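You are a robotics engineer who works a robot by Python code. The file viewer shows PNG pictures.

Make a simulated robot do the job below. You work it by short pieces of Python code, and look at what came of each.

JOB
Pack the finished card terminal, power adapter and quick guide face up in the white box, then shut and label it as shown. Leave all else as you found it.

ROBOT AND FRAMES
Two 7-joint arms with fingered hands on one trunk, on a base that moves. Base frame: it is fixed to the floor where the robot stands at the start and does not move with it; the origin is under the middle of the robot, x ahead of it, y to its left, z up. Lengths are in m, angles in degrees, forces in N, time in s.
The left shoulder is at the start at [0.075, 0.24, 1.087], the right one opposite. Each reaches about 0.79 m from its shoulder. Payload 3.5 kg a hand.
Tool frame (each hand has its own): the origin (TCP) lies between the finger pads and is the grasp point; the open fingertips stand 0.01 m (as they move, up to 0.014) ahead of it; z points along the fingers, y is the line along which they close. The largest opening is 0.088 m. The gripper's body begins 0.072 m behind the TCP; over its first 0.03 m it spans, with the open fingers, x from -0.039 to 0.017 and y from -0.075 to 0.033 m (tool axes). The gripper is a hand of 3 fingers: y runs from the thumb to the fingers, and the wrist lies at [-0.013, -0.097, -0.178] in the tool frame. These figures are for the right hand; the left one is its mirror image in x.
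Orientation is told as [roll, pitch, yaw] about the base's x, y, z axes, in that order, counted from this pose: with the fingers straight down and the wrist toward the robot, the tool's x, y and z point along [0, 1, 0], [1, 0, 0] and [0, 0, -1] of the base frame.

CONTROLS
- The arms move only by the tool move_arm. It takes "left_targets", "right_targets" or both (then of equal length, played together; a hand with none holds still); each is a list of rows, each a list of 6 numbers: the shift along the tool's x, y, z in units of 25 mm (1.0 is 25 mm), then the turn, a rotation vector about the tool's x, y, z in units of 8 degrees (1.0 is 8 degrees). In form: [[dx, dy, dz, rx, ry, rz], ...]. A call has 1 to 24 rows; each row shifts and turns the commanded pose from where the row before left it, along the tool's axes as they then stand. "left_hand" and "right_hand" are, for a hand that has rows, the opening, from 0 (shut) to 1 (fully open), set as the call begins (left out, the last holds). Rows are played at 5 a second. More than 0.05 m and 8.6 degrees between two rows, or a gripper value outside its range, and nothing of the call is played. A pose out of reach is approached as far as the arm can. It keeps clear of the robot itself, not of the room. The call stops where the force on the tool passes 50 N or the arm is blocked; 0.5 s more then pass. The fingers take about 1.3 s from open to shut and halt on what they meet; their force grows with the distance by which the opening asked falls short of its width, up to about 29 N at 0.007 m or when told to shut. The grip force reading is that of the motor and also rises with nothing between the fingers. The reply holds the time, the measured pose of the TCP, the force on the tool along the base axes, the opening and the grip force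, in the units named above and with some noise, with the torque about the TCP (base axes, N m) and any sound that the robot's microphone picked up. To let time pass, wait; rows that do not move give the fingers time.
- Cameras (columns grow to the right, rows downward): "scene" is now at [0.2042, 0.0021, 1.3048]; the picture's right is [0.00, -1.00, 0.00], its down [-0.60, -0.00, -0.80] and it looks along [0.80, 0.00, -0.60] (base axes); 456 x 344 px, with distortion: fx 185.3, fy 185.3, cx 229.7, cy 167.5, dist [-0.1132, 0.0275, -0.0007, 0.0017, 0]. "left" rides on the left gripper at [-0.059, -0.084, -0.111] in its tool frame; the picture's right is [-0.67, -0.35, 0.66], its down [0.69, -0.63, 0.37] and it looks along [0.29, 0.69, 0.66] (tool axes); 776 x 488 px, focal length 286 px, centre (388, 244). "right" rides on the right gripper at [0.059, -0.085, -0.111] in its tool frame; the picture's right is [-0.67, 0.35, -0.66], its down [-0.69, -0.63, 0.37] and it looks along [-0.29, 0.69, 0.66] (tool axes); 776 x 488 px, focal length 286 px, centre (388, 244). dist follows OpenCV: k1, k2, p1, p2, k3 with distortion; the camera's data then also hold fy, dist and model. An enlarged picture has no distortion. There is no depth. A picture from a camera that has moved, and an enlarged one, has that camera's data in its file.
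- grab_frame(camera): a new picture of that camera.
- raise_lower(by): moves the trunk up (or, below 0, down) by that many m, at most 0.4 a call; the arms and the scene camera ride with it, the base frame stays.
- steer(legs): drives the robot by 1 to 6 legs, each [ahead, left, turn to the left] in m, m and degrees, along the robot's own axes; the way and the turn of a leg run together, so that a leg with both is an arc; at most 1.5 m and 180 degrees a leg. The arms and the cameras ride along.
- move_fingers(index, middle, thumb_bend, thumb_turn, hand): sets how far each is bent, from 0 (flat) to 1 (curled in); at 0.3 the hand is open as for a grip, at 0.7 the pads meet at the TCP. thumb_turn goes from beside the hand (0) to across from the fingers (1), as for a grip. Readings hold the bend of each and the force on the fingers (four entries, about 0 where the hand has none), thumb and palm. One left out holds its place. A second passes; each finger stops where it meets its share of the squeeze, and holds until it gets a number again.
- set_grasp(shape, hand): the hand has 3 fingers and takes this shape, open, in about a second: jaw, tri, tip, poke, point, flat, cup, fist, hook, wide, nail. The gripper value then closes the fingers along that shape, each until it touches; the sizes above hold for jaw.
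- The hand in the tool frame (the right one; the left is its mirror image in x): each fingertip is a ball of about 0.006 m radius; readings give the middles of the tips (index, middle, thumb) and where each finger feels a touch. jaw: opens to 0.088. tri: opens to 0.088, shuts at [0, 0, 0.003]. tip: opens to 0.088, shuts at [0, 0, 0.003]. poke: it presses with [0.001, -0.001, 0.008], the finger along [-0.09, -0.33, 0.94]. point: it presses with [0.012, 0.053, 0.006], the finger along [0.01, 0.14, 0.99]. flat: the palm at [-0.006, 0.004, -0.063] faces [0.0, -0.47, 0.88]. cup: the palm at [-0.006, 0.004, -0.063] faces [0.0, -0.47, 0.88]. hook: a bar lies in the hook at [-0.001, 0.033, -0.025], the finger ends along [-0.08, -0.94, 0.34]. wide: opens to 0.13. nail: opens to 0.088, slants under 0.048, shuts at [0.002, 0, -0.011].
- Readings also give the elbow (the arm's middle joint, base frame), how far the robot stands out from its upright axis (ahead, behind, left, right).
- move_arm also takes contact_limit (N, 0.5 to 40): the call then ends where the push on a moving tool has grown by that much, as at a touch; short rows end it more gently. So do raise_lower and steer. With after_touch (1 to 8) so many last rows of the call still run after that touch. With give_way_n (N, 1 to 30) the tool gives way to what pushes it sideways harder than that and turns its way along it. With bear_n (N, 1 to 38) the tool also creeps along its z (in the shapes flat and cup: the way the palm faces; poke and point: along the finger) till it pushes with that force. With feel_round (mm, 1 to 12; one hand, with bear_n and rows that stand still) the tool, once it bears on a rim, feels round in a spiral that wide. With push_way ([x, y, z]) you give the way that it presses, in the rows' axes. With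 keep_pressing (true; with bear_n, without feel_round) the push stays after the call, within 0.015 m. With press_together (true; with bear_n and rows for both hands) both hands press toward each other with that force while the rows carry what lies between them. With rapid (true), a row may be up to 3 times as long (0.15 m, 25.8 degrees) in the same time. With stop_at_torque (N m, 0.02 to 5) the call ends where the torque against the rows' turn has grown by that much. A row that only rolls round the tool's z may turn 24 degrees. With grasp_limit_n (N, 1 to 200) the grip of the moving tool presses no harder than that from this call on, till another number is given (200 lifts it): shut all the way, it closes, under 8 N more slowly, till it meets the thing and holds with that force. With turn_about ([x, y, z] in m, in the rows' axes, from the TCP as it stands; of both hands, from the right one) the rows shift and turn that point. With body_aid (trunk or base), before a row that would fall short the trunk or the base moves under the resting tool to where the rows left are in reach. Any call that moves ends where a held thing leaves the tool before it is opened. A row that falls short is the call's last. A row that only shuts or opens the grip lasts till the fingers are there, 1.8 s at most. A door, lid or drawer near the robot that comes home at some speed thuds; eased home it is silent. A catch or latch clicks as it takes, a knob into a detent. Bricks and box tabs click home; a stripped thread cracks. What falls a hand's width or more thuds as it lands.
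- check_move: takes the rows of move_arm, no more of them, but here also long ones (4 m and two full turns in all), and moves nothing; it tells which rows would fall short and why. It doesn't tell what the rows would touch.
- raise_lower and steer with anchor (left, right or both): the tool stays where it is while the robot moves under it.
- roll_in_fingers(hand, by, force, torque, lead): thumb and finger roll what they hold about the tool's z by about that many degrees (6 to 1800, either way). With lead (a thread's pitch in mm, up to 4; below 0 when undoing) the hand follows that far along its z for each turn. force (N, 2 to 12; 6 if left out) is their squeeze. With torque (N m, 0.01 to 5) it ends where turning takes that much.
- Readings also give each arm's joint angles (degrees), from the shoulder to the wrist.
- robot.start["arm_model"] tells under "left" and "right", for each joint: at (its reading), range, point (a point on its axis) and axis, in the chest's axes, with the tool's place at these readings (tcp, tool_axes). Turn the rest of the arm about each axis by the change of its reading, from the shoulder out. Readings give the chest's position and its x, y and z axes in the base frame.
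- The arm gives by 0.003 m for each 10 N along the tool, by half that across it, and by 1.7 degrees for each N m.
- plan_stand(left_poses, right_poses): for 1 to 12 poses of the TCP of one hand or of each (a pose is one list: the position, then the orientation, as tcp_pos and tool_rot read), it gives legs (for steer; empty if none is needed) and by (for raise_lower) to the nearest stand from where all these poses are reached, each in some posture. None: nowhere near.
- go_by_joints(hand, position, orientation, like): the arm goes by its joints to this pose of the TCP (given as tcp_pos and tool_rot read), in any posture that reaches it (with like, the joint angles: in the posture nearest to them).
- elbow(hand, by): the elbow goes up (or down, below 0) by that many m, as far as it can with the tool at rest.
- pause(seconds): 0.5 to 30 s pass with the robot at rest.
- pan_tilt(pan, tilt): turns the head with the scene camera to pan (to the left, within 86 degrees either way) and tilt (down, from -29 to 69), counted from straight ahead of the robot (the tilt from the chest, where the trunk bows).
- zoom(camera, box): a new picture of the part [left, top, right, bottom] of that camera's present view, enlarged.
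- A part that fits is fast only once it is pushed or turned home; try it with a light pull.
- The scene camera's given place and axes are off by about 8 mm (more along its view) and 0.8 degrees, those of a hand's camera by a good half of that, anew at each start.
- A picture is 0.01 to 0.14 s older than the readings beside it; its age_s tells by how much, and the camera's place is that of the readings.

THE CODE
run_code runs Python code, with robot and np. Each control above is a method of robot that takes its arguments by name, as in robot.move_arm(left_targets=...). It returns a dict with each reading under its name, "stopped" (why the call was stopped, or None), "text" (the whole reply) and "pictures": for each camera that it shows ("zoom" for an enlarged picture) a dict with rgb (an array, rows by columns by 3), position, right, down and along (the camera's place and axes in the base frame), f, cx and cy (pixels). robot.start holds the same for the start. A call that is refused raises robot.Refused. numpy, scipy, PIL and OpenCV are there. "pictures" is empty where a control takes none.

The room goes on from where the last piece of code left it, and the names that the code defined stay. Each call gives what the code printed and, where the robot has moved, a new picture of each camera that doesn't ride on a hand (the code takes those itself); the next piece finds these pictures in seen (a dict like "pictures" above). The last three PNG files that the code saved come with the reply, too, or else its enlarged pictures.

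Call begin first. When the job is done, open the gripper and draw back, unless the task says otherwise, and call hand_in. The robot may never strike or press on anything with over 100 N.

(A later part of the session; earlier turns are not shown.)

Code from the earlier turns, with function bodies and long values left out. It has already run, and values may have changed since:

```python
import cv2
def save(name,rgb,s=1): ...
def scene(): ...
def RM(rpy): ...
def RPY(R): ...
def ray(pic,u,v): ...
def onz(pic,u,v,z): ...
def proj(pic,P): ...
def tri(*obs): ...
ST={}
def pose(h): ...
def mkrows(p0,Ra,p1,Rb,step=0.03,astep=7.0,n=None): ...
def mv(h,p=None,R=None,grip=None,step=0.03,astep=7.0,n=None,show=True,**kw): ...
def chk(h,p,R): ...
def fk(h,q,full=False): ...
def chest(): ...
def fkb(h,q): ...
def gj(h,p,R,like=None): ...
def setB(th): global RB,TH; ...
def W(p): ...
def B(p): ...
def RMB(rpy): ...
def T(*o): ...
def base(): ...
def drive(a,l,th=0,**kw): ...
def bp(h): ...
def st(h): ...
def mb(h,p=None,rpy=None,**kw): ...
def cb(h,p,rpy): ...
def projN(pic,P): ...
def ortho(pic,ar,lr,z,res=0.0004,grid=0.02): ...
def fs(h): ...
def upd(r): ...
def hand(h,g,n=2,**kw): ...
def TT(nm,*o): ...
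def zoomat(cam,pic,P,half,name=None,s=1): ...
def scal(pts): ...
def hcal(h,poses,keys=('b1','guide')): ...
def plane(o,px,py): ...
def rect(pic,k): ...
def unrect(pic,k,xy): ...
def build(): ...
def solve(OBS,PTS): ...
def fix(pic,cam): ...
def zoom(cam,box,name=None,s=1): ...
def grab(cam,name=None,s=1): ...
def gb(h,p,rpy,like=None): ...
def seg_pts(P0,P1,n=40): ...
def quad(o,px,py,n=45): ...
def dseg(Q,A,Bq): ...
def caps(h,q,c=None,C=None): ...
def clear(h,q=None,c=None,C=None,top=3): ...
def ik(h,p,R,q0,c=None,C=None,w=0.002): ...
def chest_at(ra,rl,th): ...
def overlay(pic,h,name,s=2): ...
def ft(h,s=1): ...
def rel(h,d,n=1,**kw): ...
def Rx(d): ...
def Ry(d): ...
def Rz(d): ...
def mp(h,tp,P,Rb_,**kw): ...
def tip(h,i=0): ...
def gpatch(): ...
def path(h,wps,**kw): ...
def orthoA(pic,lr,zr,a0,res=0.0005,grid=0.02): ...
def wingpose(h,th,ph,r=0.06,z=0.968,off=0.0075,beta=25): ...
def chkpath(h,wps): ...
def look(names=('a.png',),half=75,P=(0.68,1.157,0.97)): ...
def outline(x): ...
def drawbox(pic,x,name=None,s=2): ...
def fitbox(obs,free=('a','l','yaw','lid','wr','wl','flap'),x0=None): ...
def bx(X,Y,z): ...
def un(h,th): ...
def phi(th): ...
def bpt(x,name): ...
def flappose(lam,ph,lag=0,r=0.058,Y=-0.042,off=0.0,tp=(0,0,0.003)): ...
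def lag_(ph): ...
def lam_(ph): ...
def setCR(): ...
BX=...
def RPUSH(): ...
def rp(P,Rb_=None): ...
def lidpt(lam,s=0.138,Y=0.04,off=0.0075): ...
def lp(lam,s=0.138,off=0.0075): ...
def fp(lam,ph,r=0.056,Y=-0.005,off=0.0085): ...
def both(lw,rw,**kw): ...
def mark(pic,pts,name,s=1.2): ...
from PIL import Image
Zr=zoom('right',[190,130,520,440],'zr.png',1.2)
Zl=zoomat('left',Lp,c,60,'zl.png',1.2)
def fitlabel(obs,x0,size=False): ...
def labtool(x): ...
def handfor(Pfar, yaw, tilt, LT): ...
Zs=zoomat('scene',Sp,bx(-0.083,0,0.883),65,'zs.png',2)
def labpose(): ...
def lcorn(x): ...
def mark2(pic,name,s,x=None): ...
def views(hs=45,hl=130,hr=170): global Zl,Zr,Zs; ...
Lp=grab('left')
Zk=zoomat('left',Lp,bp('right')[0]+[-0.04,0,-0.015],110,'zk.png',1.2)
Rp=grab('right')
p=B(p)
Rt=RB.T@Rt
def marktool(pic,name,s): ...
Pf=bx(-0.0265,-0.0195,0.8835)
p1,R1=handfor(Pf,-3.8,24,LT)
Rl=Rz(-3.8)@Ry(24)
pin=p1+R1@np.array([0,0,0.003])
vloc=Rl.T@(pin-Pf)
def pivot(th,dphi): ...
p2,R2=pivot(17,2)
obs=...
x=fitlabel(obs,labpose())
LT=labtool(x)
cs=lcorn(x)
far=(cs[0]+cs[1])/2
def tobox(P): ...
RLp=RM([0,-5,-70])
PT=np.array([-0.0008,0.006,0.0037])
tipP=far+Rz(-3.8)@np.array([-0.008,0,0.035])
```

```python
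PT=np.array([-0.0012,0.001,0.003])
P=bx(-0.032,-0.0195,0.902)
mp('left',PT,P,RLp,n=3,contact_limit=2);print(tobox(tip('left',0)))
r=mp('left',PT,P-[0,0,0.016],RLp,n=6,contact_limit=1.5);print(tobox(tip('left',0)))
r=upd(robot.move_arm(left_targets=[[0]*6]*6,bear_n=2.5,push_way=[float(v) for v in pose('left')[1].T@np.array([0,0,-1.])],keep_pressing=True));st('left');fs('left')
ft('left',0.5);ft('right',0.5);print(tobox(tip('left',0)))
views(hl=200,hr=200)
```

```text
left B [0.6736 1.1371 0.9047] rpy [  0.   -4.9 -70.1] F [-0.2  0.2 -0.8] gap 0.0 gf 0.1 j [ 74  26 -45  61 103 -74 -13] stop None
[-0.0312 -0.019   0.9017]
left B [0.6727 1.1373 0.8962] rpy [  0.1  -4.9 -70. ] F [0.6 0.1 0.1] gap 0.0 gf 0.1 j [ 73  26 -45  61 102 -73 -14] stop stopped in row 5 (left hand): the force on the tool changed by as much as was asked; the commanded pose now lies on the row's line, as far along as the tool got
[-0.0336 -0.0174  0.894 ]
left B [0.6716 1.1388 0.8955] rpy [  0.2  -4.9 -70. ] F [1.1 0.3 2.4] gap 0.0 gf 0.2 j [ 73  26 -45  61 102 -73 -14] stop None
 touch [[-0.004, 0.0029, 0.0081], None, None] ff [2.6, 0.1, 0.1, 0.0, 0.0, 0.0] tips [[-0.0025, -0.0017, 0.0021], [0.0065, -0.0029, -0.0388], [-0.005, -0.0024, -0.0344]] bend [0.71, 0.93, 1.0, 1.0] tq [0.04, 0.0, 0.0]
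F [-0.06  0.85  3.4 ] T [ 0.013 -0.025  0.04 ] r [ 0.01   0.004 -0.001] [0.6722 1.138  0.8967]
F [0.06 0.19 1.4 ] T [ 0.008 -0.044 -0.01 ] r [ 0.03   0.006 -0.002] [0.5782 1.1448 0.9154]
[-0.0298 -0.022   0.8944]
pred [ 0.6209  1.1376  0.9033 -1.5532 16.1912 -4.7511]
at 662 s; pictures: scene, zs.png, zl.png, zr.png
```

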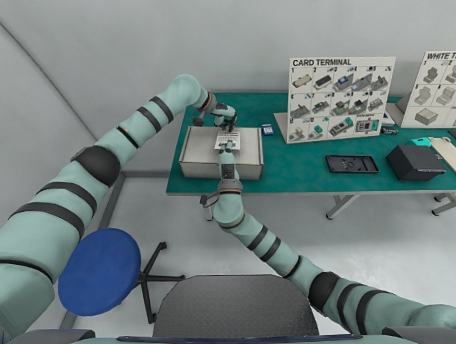

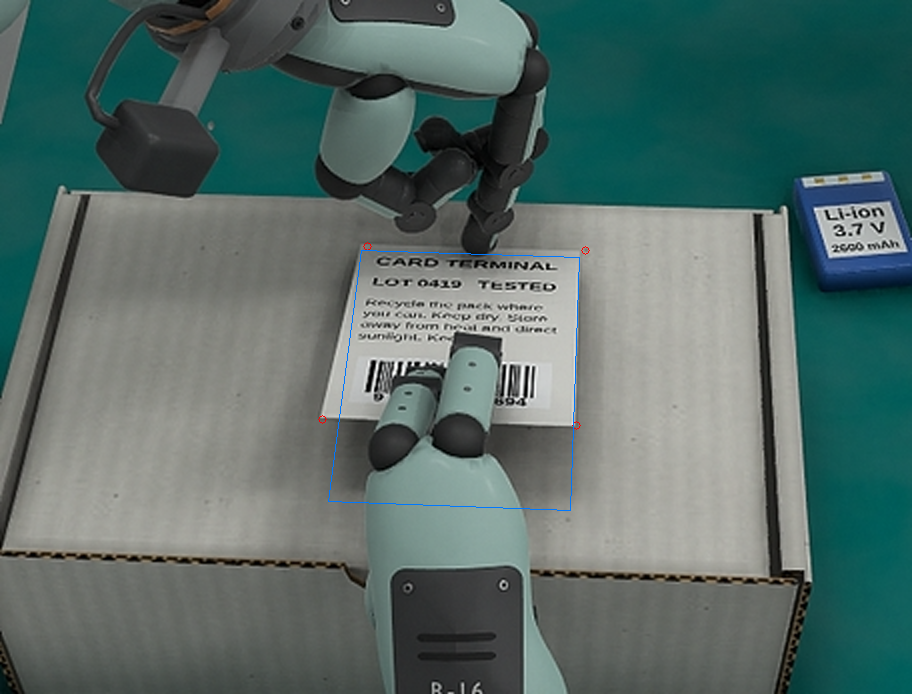

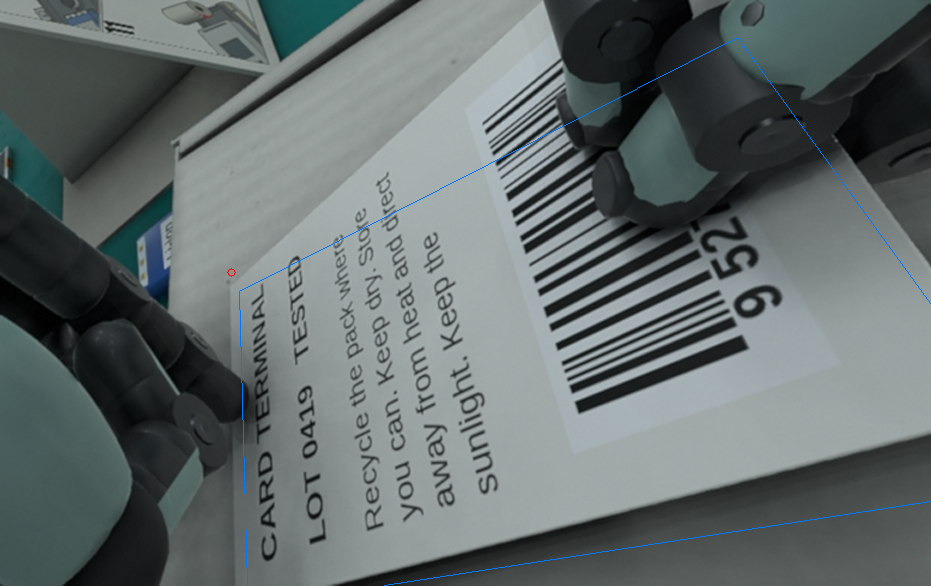

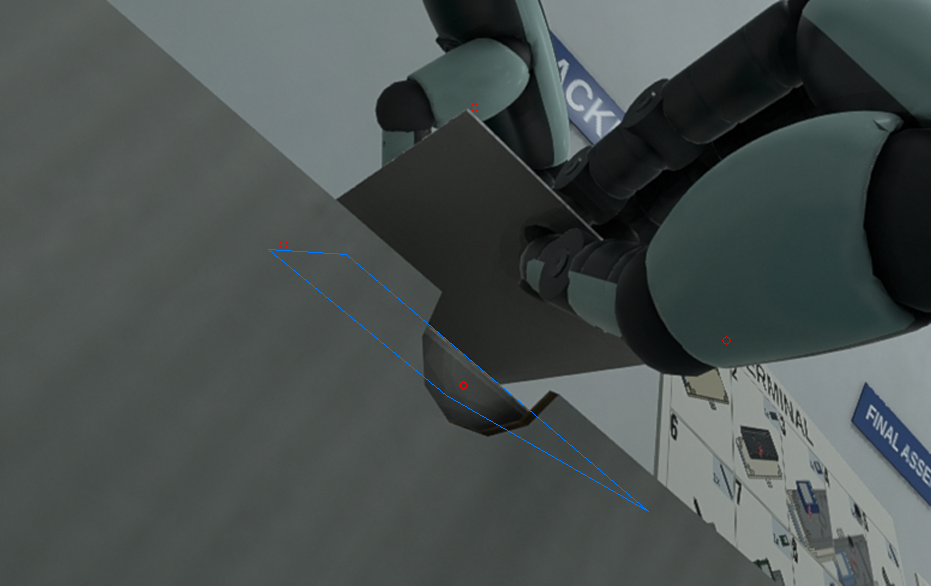

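```python
hand('right',0.11,5)
ft('right',0.5)
r=rel('right',Rz(-3.8)@np.array([-0.045,0,0.002]),n=12,contact_limit=3)
fs('right');fs('left');print([l for l in r['text'].split('\n') if 'sound' in l or 'heard' in l or 'press' in l])
views(hl=260,hr=200)
```

```text
right B [0.5782 1.1453 0.9157] rpy [ -6.1 -73.1   4. ] F [1.  0.3 0.2] gap 0.0096 gf 0.0 j [ 22   0 -43  94 -82 -59 104] stop None
 touch None ff [0.0, 0.1, 0.0, 0.0, 0.0, 0.0] tips [[0.004, 0.01, 0.0035], [-0.01, 0.0112, 0.0025], [-0.0009, -0.0115, 0.0019]] bend [0.66, 0.66, 0.65, 1.0] tq [-0.01, 0.01, 0.02]
F [ 0.34  0.11 -0.5 ] T [-0.02   0.037  0.01 ] r [0.052 0.018 0.039] [0.5782 1.1453 0.9158]
right B [0.5342 1.1495 0.9175] rpy [ -6.2 -73.2   4.1] F [ 0.6  0.7 -0.6] gap 0.0107 gf 0.1 j [ 16   0 -47 100 -84 -61 102] stop None
 touch None ff [0.1, 0.0, 0.1, 0.1, 0.0, 0.0] tips [[0.0047, 0.0097, 0.0026], [-0.009, 0.0115, 0.0024], [-0.002, -0.0121, 0.0022]] bend [0.66, 0.66, 0.64, 1.0] tq [-0.04, 0.0, -0.01]
 touch [[-0.0037, 0.0051, 0.0099], None, None] ff [4.3, 0.1, 0.1, 0.0, 0.0, 0.1] tips [[-0.0003, 0.0029, 0.0033], [0.0065, -0.0029, -0.0388], [-0.005, -0.0024, -0.0344]] bend [0.7, 0.93, 1.0, 1.0] tq [-0.06, 0.01, -0.01]
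['left_still pressing with: 2.5']
pred [ 0.5769  1.1423  0.9054 -1.5829 16.1868 -4.7551]
at 669 s; pictures: scene, zs.png, zl.png, zr.png
```

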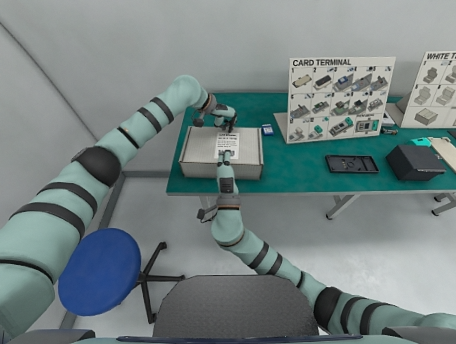

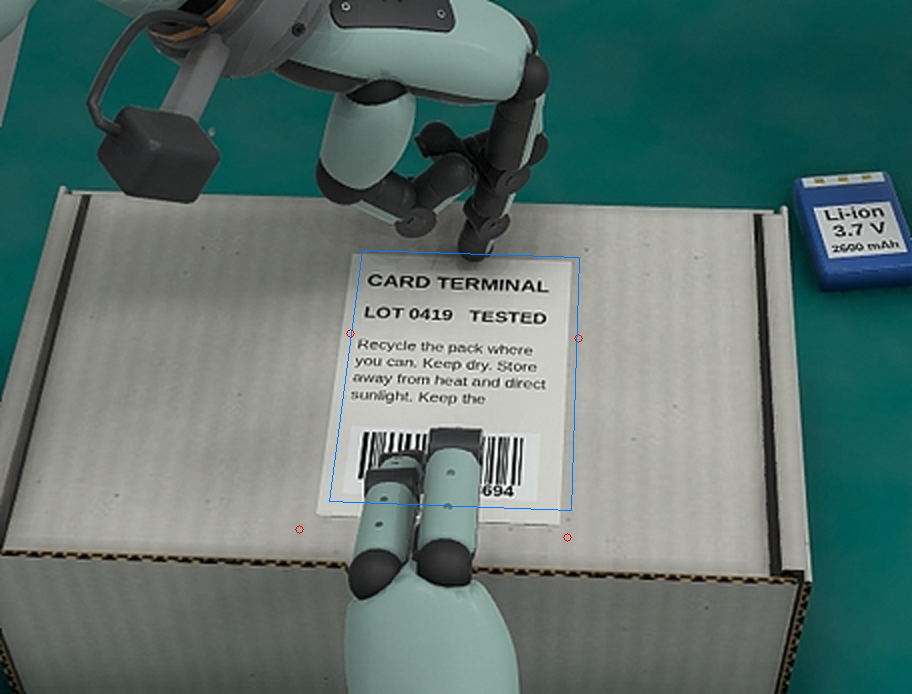

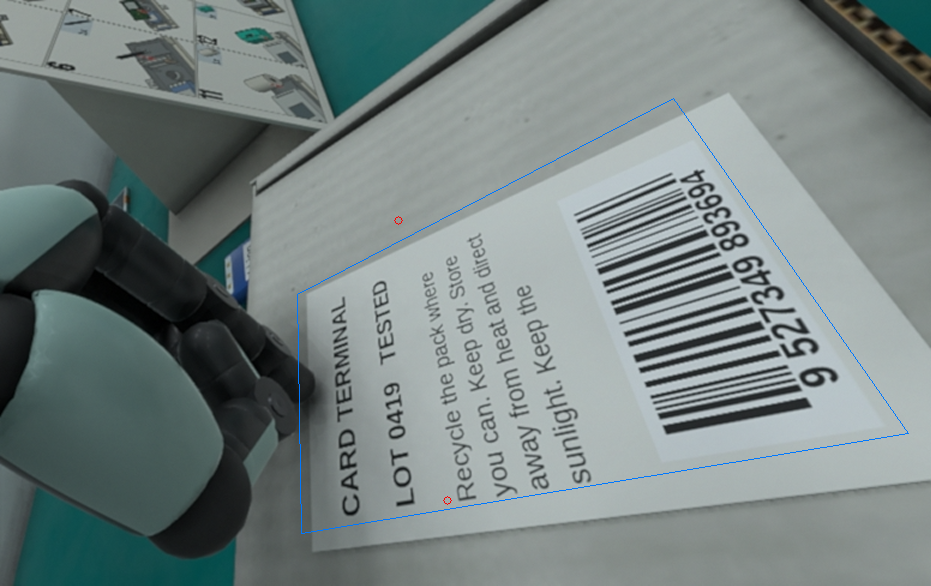

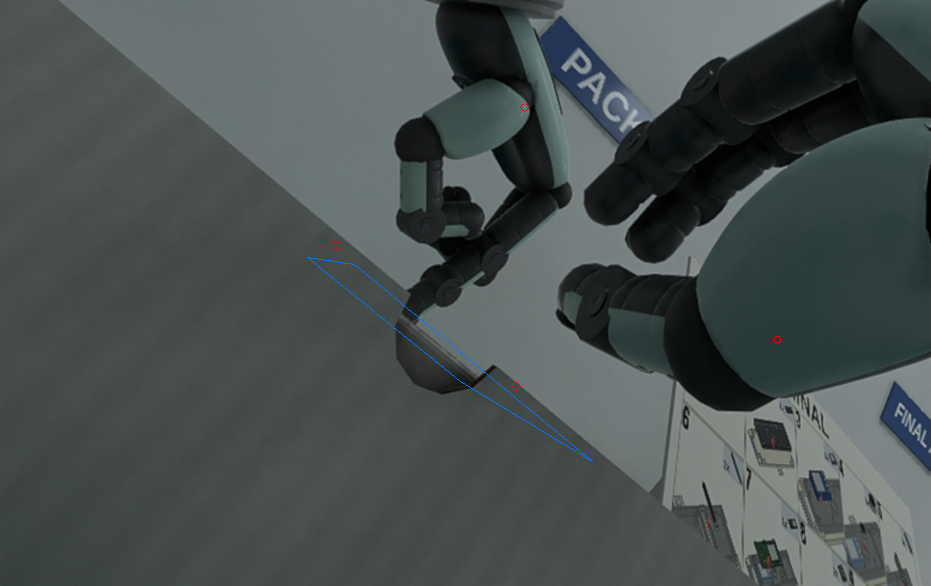

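```python
p,Rt=pose('right');Rt=RB.T@Rt
path('right',[(B(p)+[-0.02,-0.02,0.04],Rt,4),([0.49,0.98,1.0],Rz(15)@RM([0,-55,0]),10)])
rel('left',[0,0,0.03],n=5)
mb('left',[0.66,1.20,0.97],RLp,n=5)
Zs=zoomat('scene',grab('scene'),bx(-0.083,0,0.883),58,'zs.png',2)
o=ortho(Zs,(0.52,0.73),(1.01,1.31),0.883,0.0003,grid=0.05);Image.fromarray(o).save('o.png')
Zl=zoomat('left',grab('left'),bx(-0.083,-0.02,0.883),200,'zl.png',1.2)
o=ortho(Zl,(0.52,0.73),(1.01,1.31),0.883,0.0003,grid=0.05);Image.fromarray(o).save('o2.png')
```

```text
right B [0.4943 1.0026 0.992 ] rpy [ -1.6 -57.9  13.7] F [-0.4  0.1 -0.5] gap 0.0107 gf 0.1 j [  6  24 -26 144 -12 -53  52] stop None
left B [0.673  1.1373 0.9222] rpy [  0.1  -4.8 -70. ] F [ 0.8 -0.4 -1. ] gap 0.0 gf 0.1 j [ 75  27 -44  62 104 -75 -11] stop None
left B [0.6588 1.2013 0.9696] rpy [  0.1  -5.  -69.9] F [-0.1  0.4 -0.1] gap 0.0 gf 0.1 j [ 74  38 -41  73 111 -82  -7] stop None
at 675 s; pictures: scene, o.png, zl.png, o2.png
```

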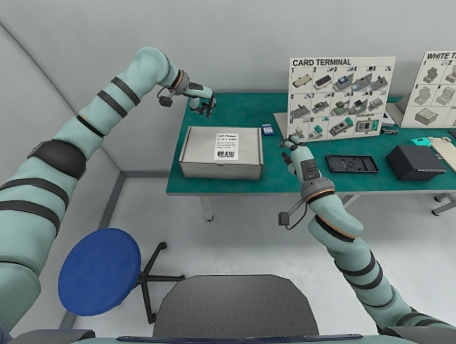

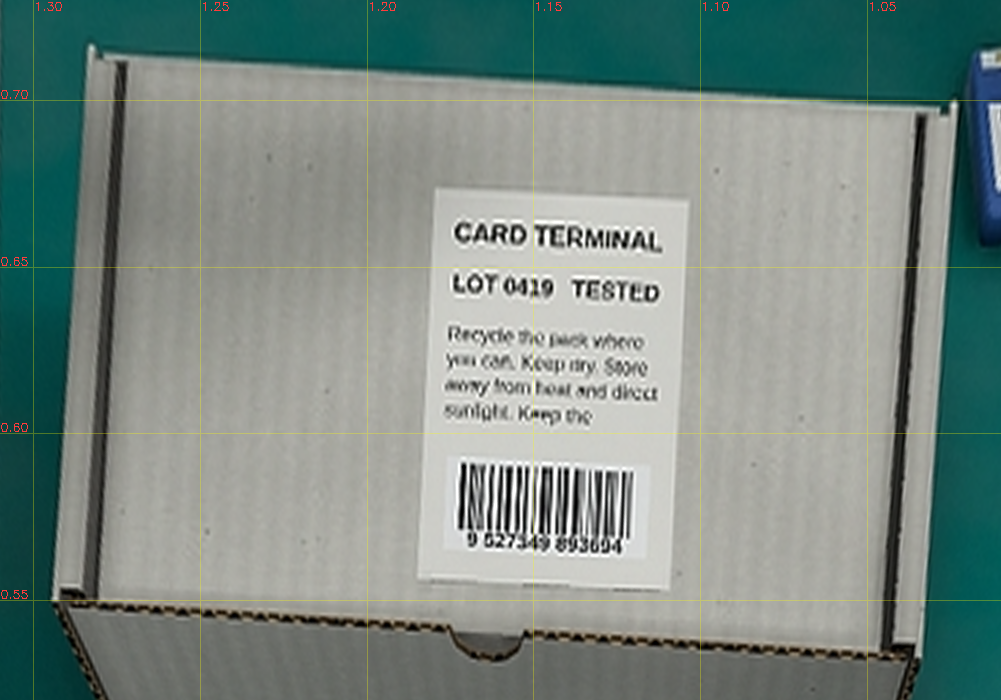

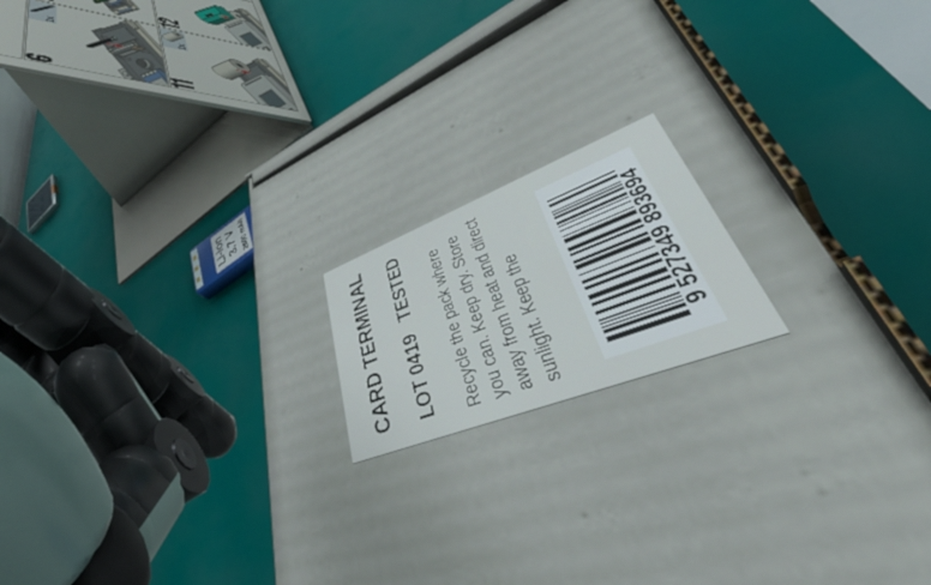

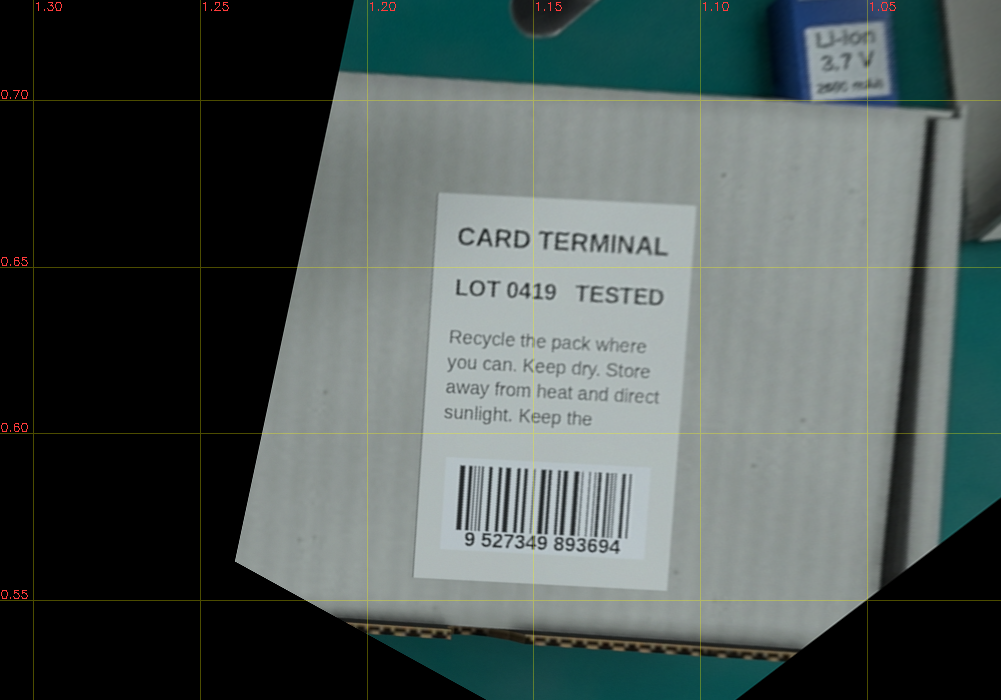

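```python
RLq=RM([0,-27,-60])
P=bx(-0.094,-0.012,0.905)
chkpath('left',[(P+[0,0,0.03]-RLq@PT,RLq,8),(P-RLq@PT,RLq,4)])
path('left',[(P+[0,0,0.03]-RLq@PT,RLq,8),(P-RLq@PT,RLq,4)],contact_limit=3)
mp('left',PT,P-[0,0,0.011],RLq,n=4,contact_limit=2);fs('left')
for k in range(10):
    if ST['left_finger forces'][0]>0.6: break
    r=upd(robot.move_arm(left_targets=[[float(v) for v in pose('left')[1].T@np.array([0,0,-0.0008])/0.025]+[0,0,0],[0]*6]))
    print(tobox(tip('left',0)).round(4),ST['left_finger forces'],ST.get('left_touch'))
Z0=zoomat('scene',grab('scene'),bx(-0.083,0,0.883),58,'zs.png',2)
Zl0=zoomat('left',grab('left'),bx(-0.083,-0.02,0.883),220,'zl.png',1.2)
```

```text
every row is in reach
left B [0.6098 1.1491 0.9077] rpy [ -0.4 -26.9 -59.8] F [-0.2 -0.6  0. ] gap 0.0 gf 0.1 j [ 50  36 -36  96  82 -50  -2] stop None
left B [0.6088 1.1481 0.8967] rpy [ -0.1 -27.1 -60.1] F [ 0.  -0.2  0.3] gap 0.0 gf 0.1 j [ 49  35 -36  96  81 -49  -5] stop None
 touch None ff [0.0, 0.1, 0.0, 0.1, 0.0, 0.0] tips [[-0.002, 0.0015, 0.0033], [0.0065, -0.0029, -0.0388], [-0.005, -0.0024, -0.0344]] bend [0.71, 0.93, 1.0, 1.0] tq [-0.01, 0.02, 0.02]
[-0.0946 -0.0143  0.8932] [0.0, 0.0, 0.1, 0.0, 0.0, 0.0] None
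[-0.0942 -0.0143  0.893 ] [0.0, 0.1, 0.0, 0.0, 0.0, 0.0] None
[-0.0936 -0.0145  0.8924] [0.0, 0.1, 0.1, 0.1, 0.0, 0.0] None
[-0.0941 -0.0138  0.8913] [0.0, 0.0, 0.1, 0.0, 0.0, 0.0] None
[-0.0938 -0.0142  0.8908] [0.0, 0.0, 0.0, 0.0, 0.1, 0.1] None
[-0.094  -0.0134  0.8892] [0.0, 0.0, 0.0, 0.1, 0.0, 0.0] None
[-0.0949 -0.0145  0.8881] [0.5, 0.0, 0.0, 0.0, 0.0, 0.0] [[-0.0015, -0.0025, 0.0066], None, None]
[-0.0948 -0.0145  0.8876] [1.2, 0.0, 0.1, 0.0, 0.1, 0.0] [[-0.0018, -0.0011, 0.0069], None, None]
at 685 s; pictures: scene, zs.png, zl.png
```

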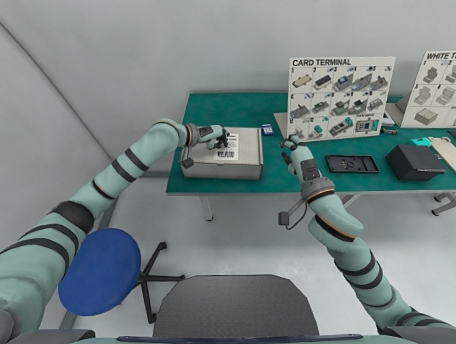

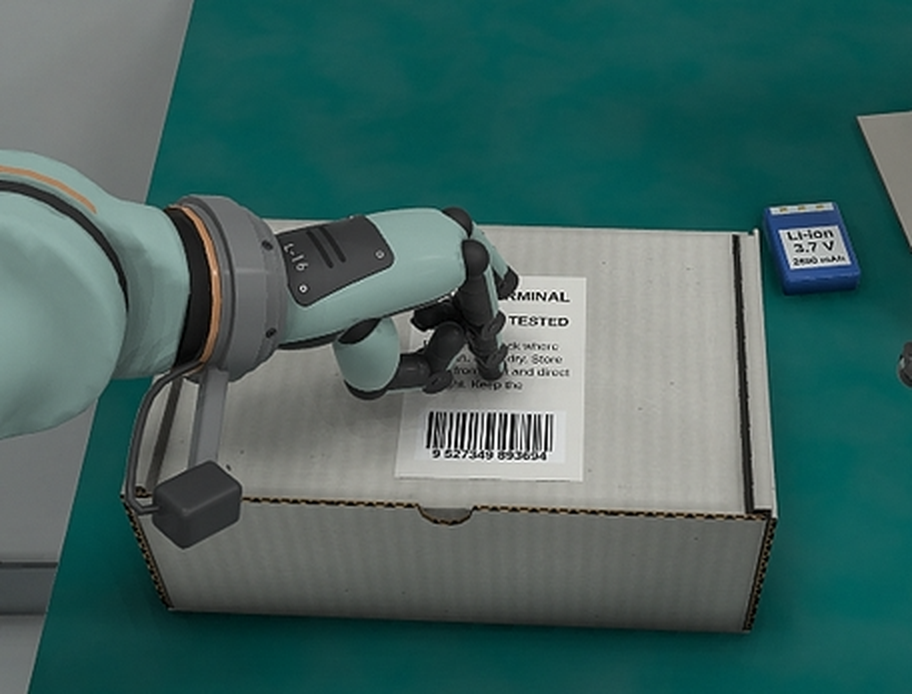

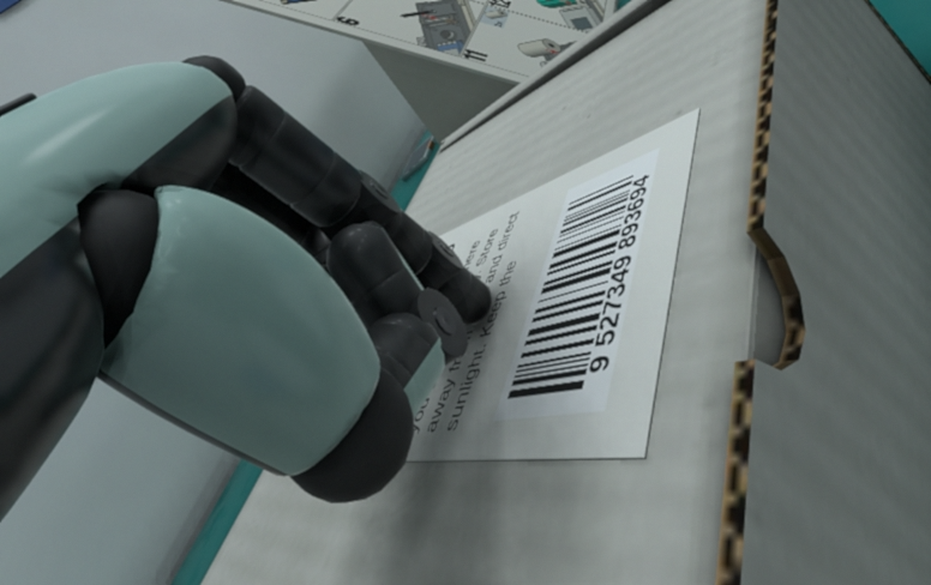

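```python
def lrows(d,n): 
    v=pose('left')[1].T@W(d)/0.025/n;return [[float(t) for t in v]+[0,0,0]]*n
d=Rz(-3.8)@np.array([0.008,-0.005,0])
for k in range(3):
    r=upd(robot.move_arm(left_targets=lrows(d/3,2)+[[0]*6]*2))
    print(tobox(tip('left',0)).round(4),ST['left_finger forces'],B(ST['left_mean force']).round(2))
Z1=zoomat('scene',grab('scene'),bx(-0.083,0,0.883),58,'zs.png',2)
Zl1=zoomat('left',grab('left'),bx(-0.083,-0.02,0.883),220,'zl.png',1.2)
```

```text
[-0.0928 -0.0148  0.8889] [2.2, 0.1, 0.0, 0.1, 0.1, 0.0] [-1.15  0.49  2.04]
[-0.0881 -0.0162  0.8892] [1.3, 0.0, 0.0, 0.0, 0.0, 0.0] [-0.49  0.1   1.88]
[-0.0892 -0.0153  0.8892] [4.9, 0.0, 0.0, 0.0, 0.1, 0.0] [-0.29 -1.55  4.19]
at 688 s; pictures: scene, zs.png, zl.png
```

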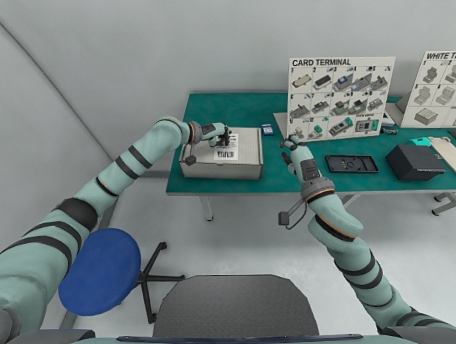

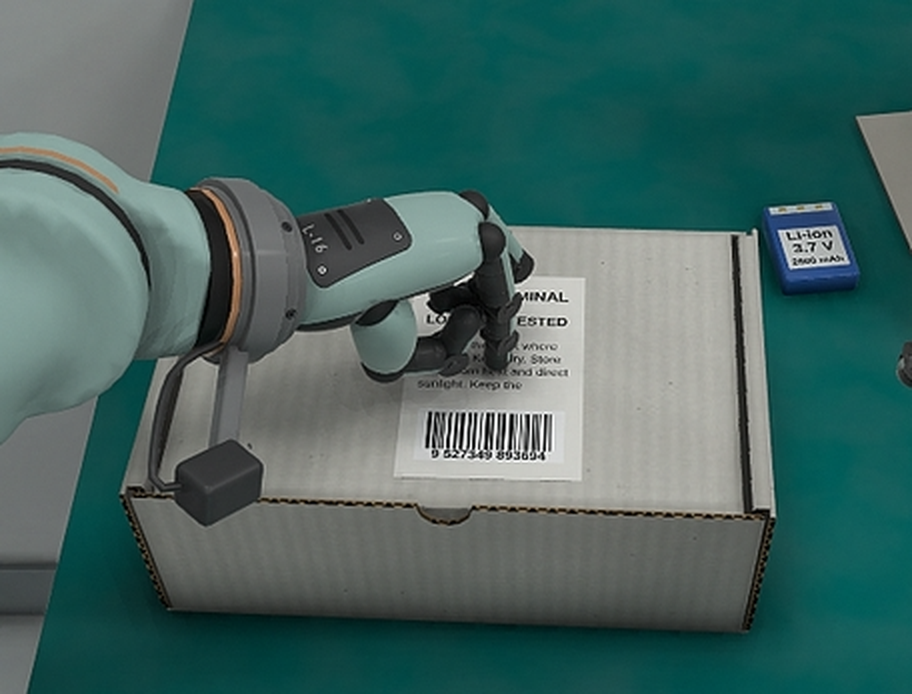

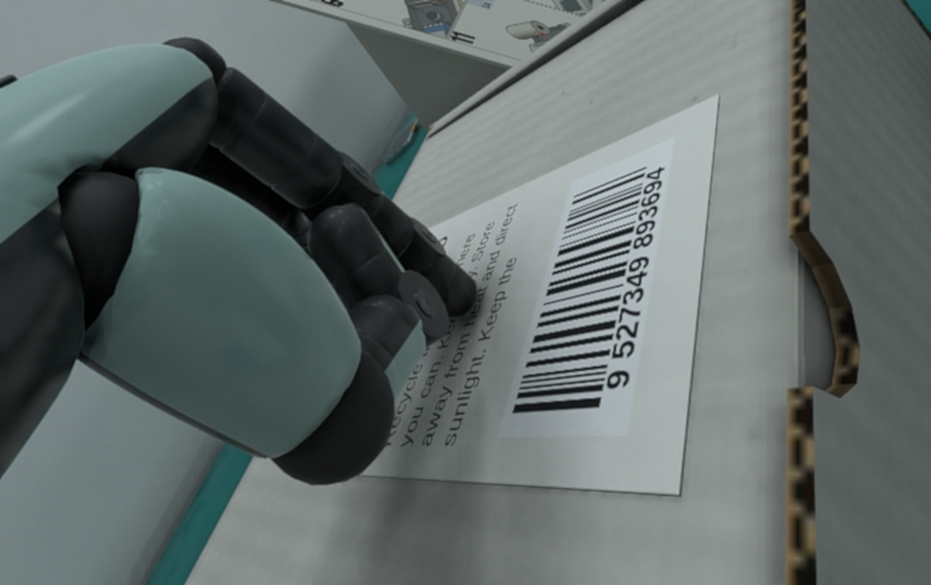

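```python
rel('left',[0,0,0.03],n=5)
mb('left',[0.63,1.24,0.97],RLp,n=6)
Zs=zoomat('scene',grab('scene'),bx(-0.083,0,0.883),58)
Zl=zoomat('left',grab('left'),bx(-0.083,-0.0,0.883),230,'zl.png',1.2)
def boxortho(pic,z=0.883,res=0.0003):
    X=np.arange(0.015,-0.185,-res);Y=np.arange(0.145,-0.145,-res)
    XX,YY=np.meshgrid(X,Y,indexing='ij')
    P=np.stack([XX,YY,np.zeros_like(XX)],-1)@Rz(BX['yaw']).T+[BX['a'],BX['l'],z]
    u,v=projN(pic,P@RB.T);return np.ascontiguousarray(cv2.remap(pic['rgb'],u.astype('f4'),v.astype('f4'),cv2.INTER_CUBIC))
Image.fromarray(boxortho(Zs)).save('o.png')
upd(robot.pan_tilt(pan=-48,tilt=22))
Sp=grab('scene');
Zb=zoomat('scene',Sp,[0.72,0.2,0.87],30,'zb.png',2)
```

```text
left B [0.6184 1.1433 0.9199] rpy [ -0.1 -27.1 -60.1] F [ 0.3 -0.1 -1.3] gap 0.0 gf 0.1 j [ 52  36 -36  95  82 -50  -2] stop None
left B [0.6281 1.2405 0.968 ] rpy [ -0.   -5.1 -69.7] F [ 0.5 -0.2 -0.4] gap 0.0 gf 0.1 j [ 69  48 -41  84 114 -81  -5] stop None
at 693 s; pictures: scene, zl.png, o.png, zb.png
```

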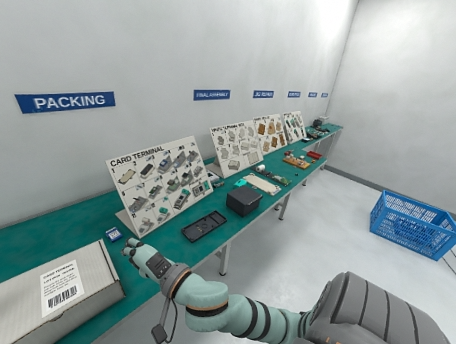

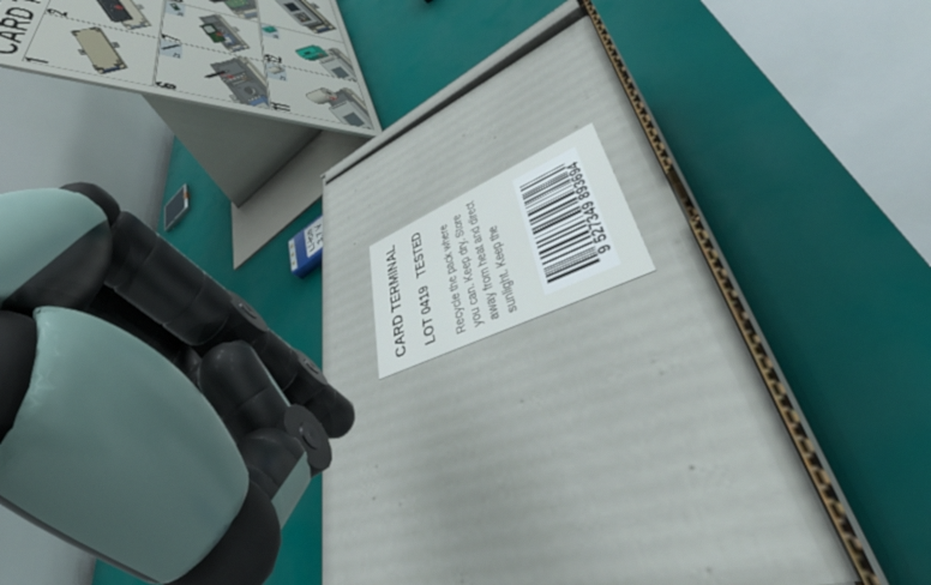

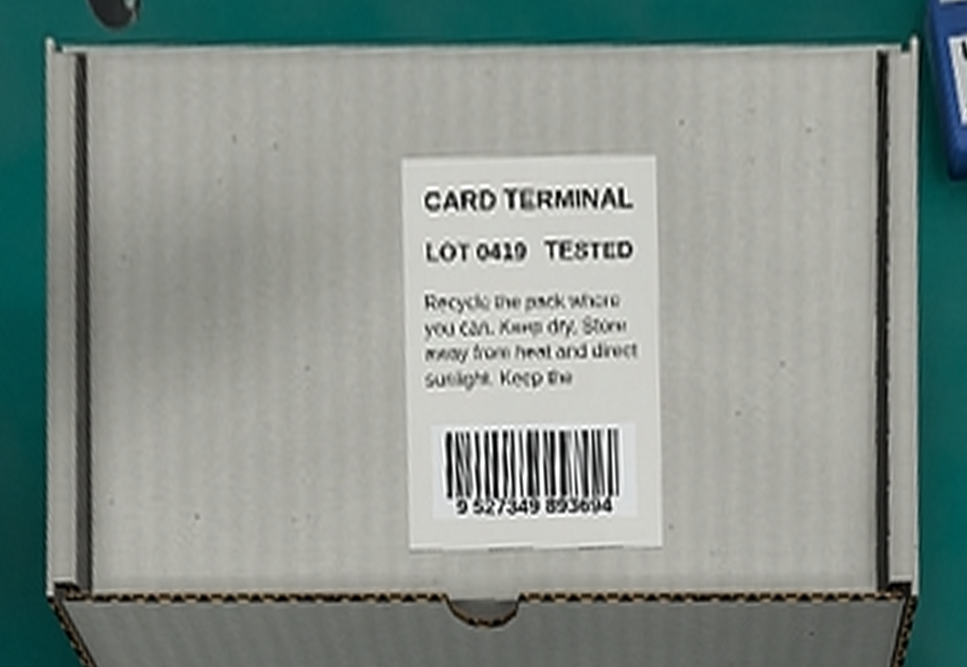

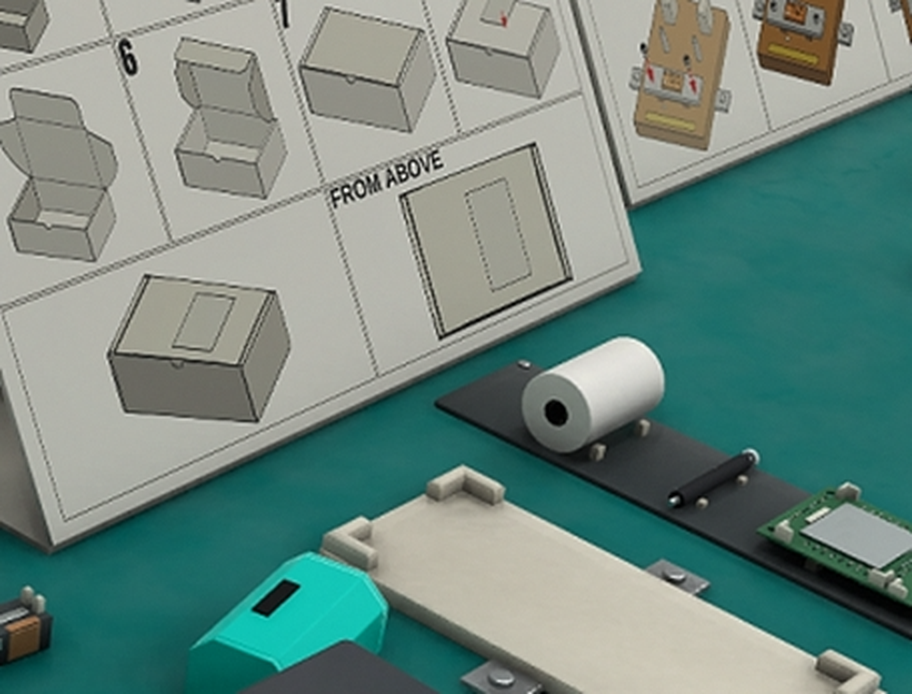

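```python
upd(robot.pan_tilt(pan=0,tilt=45))
mb('left',[0.58,1.22,1.0],RM([0,-5,-45]),n=6)
r=upd(robot.set_grasp(shape='flat',hand='left'));fs('left')
upd(robot.pause(seconds=0.5));fs('left')
print([tip('left',i).round(4) for i in range(3)],bp('left'))
Sp=grab('scene');zoomat('scene',Sp,bp('left')[0],70,'zs.png',2)
Rp=grab('right','r.png',1.3)
```

```text
left B [0.5796 1.2202 1.0023] rpy [  0.3  -5.2 -44.8] F [-0.6 -0.7 -0.3] gap 0.0 gf 0.1 j [ 72  56 -46 110  92 -78  43] stop None
 touch None ff [0.0, 0.0, 0.0, 0.0, 0.0, 0.0] tips [[-0.0093, 0.078, -0.0169], [0.0093, 0.0834, -0.0101], [-0.0381, 0.0452, -0.0382]] bend [0.02, 0.06, 0.34, 0.21] tq [0.0, 0.01, 0.03]
 touch None ff [0.0, 0.1, 0.1, 0.0, 0.1, 0.0] tips [[-0.0093, 0.078, -0.0169], [0.0094, 0.0883, -0.0161], [-0.0339, 0.0473, -0.0397]] bend [0.02, 0.01, 0.33, 0.01] tq [0.02, 0.02, 0.0]
[array([0.6272, 1.1597, 1.0259]), array([0.6477, 1.1656, 1.0261]), array([0.5867, 1.1653, 1.0458])] (array([0.5799, 1.2202, 1.0022]), array([  0.3,  -5.1, -45. ]))
at 697 s; pictures: scene, zs.png, r.png
```

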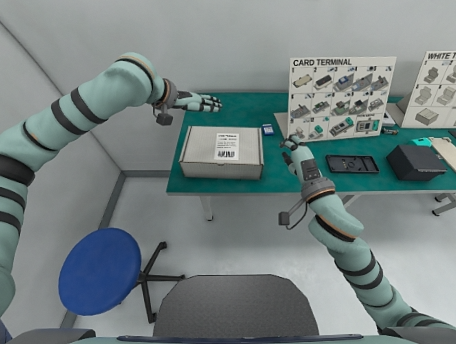

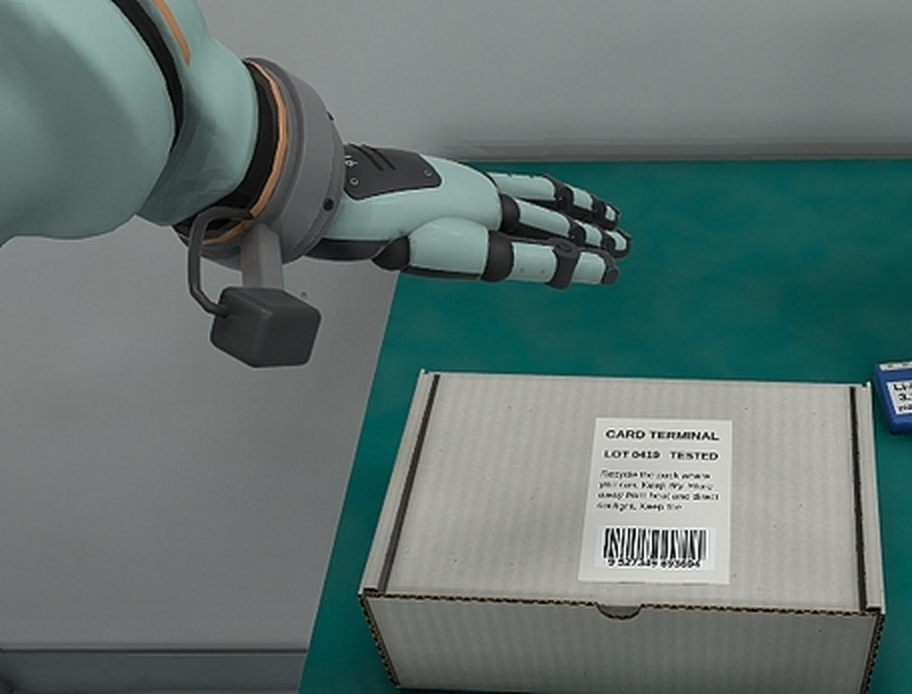

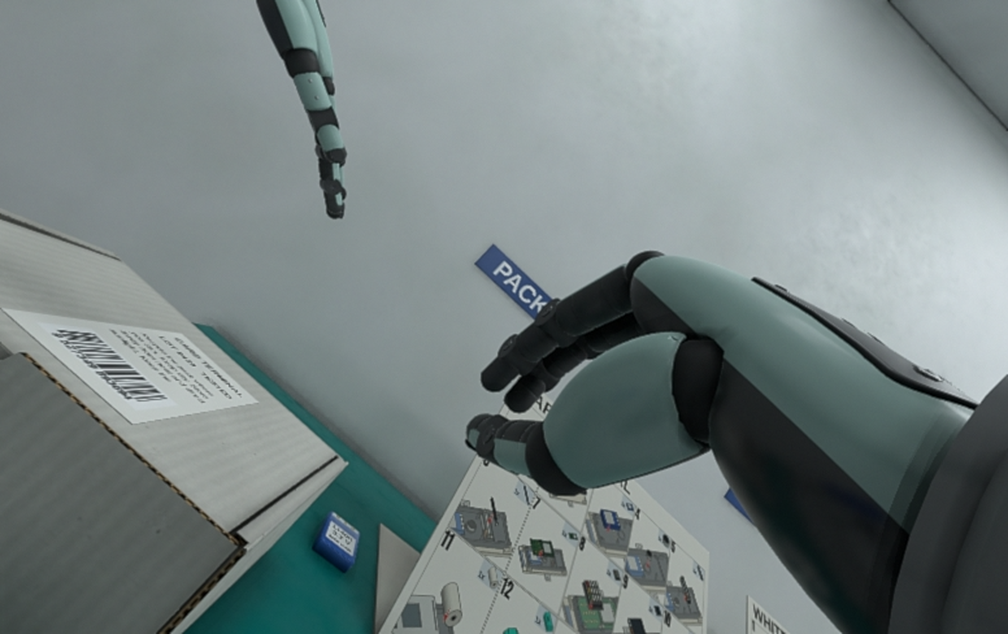

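```python
RF=RM([0,-8,-45]);PF=np.array([0,0.083,-0.0165])
P=bx(-0.090,-0.015,0.91)
chkpath('left',[(P-RF@PF,RF,8)])
mp('left',PF,P,RF,n=8,contact_limit=3)
mp('left',PF,P-[0,0,0.016],RF,n=5,contact_limit=2)
for k in range(12):
    if sum(ST['left_finger forces'][:2])>1.2: break
    r=upd(robot.move_arm(left_targets=lrows([0,0,-0.001],1)+[[0]*6]*2))
    print(tobox(tip('left',0)).round(4),tobox(tip('left',1)).round(4),ST['left_finger forces'],B(ST['left_mean force']).round(2))
Z0=zoomat('scene',grab('scene'),bx(-0.083,0,0.883),58);Image.fromarray(boxortho(Z0)).save('o0.png')
d=Rz(-3.8)@np.array([0.0085,-0.0045,0])
for k in range(4):
    r=upd(robot.move_arm(left_targets=lrows(d/4,2)+[[0]*6]*3))
    print(tobox(tip('left',0)).round(4),tobox(tip('left',1)).round(4),ST['left_finger forces'],B(ST['left_mean force']).round(2))
Z1=zoomat('scene',grab('scene'),bx(-0.083,0,0.883),58);Image.fromarray(boxortho(Z1)).save('o1.png')
```

```text
every row is in reach
left B [0.5577 1.2008 0.8821] rpy [ -0.1  -7.6 -45. ] F [ 0.1  0.6 -0.1] gap 0.0 gf 0.0 j [ 56  49 -50 112  68 -66  43] stop None
left B [0.5553 1.2003 0.8663] rpy [ -0.2  -8.3 -45. ] F [-0.  -0.7  0.7] gap 0.0 gf 0.1 j [ 54  49 -51 112  65 -64  42] stop None
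[-0.0986 -0.0206  0.8952] [-0.0802 -0.0121  0.8934] [0.1, 0.1, 0.0, 0.0, 0.0, 0.1] [ 0.32  0.45 -0.36]
[-0.0987 -0.0204  0.8948] [-0.0803 -0.0118  0.8931] [0.1, 0.1, 0.0, 0.0, 0.0, 0.1] [ 0.03 -0.27 -0.33]
[-0.0985 -0.0206  0.8943] [-0.08   -0.0121  0.8925] [0.0, 0.1, 0.0, 0.0, 0.0, 0.1] [ 0.09 -0.07  0.1 ]
[-0.0981 -0.0206  0.8924] [-0.0796 -0.0121  0.8906] [0.1, 0.0, 0.0, 0.0, 0.0, 0.0] [-0.06 -0.09 -0.21]
[-0.0978 -0.0211  0.8926] [-0.0793 -0.0125  0.8908] [0.1, 0.0, 0.0, 0.1, 0.0, 0.0] [0.21 0.52 0.26]
[-0.0978 -0.0208  0.8915] [-0.0796 -0.0116  0.8896] [0.0, 0.4, 0.0, 0.0, 0.0, 0.0] [-0.06  0.1  -0.01]
[-0.0978 -0.0204  0.8913] [-0.0786 -0.0125  0.8899] [0.0, 0.8, 0.1, 0.0, 0.1, 0.0] [-0.03  0.45  0.78]
[-0.0981 -0.0209  0.8908] [-0.08   -0.0125  0.8885] [0.0, 3.0, 0.0, 0.1, 0.1, 0.0] [-0.03  0.42  2.46]
[-0.0955 -0.0235  0.8889] [-0.0765 -0.0166  0.8896] [0.1, 0.8, 0.1, 0.1, 0.1, 0.1] [0.11 0.17 0.61]
[-0.0936 -0.0237  0.8924] [-0.076  -0.0145  0.8882] [0.1, 3.5, 0.0, 0.0, 0.0, 0.0] [-0.48  0.38  3.2 ]
[-0.0913 -0.0251  0.8891] [-0.0729 -0.0169  0.8891] [0.1, 0.9, 0.0, 0.0, 0.0, 0.0] [0.26 0.21 0.58]
[-0.09   -0.0259  0.8908] [-0.0718 -0.0177  0.8892] [0.0, 2.0, 0.0, 0.0, 0.0, 0.1] [-0.37  0.65  2.33]
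at 715 s; pictures: scene, o0.png, o1.png
```

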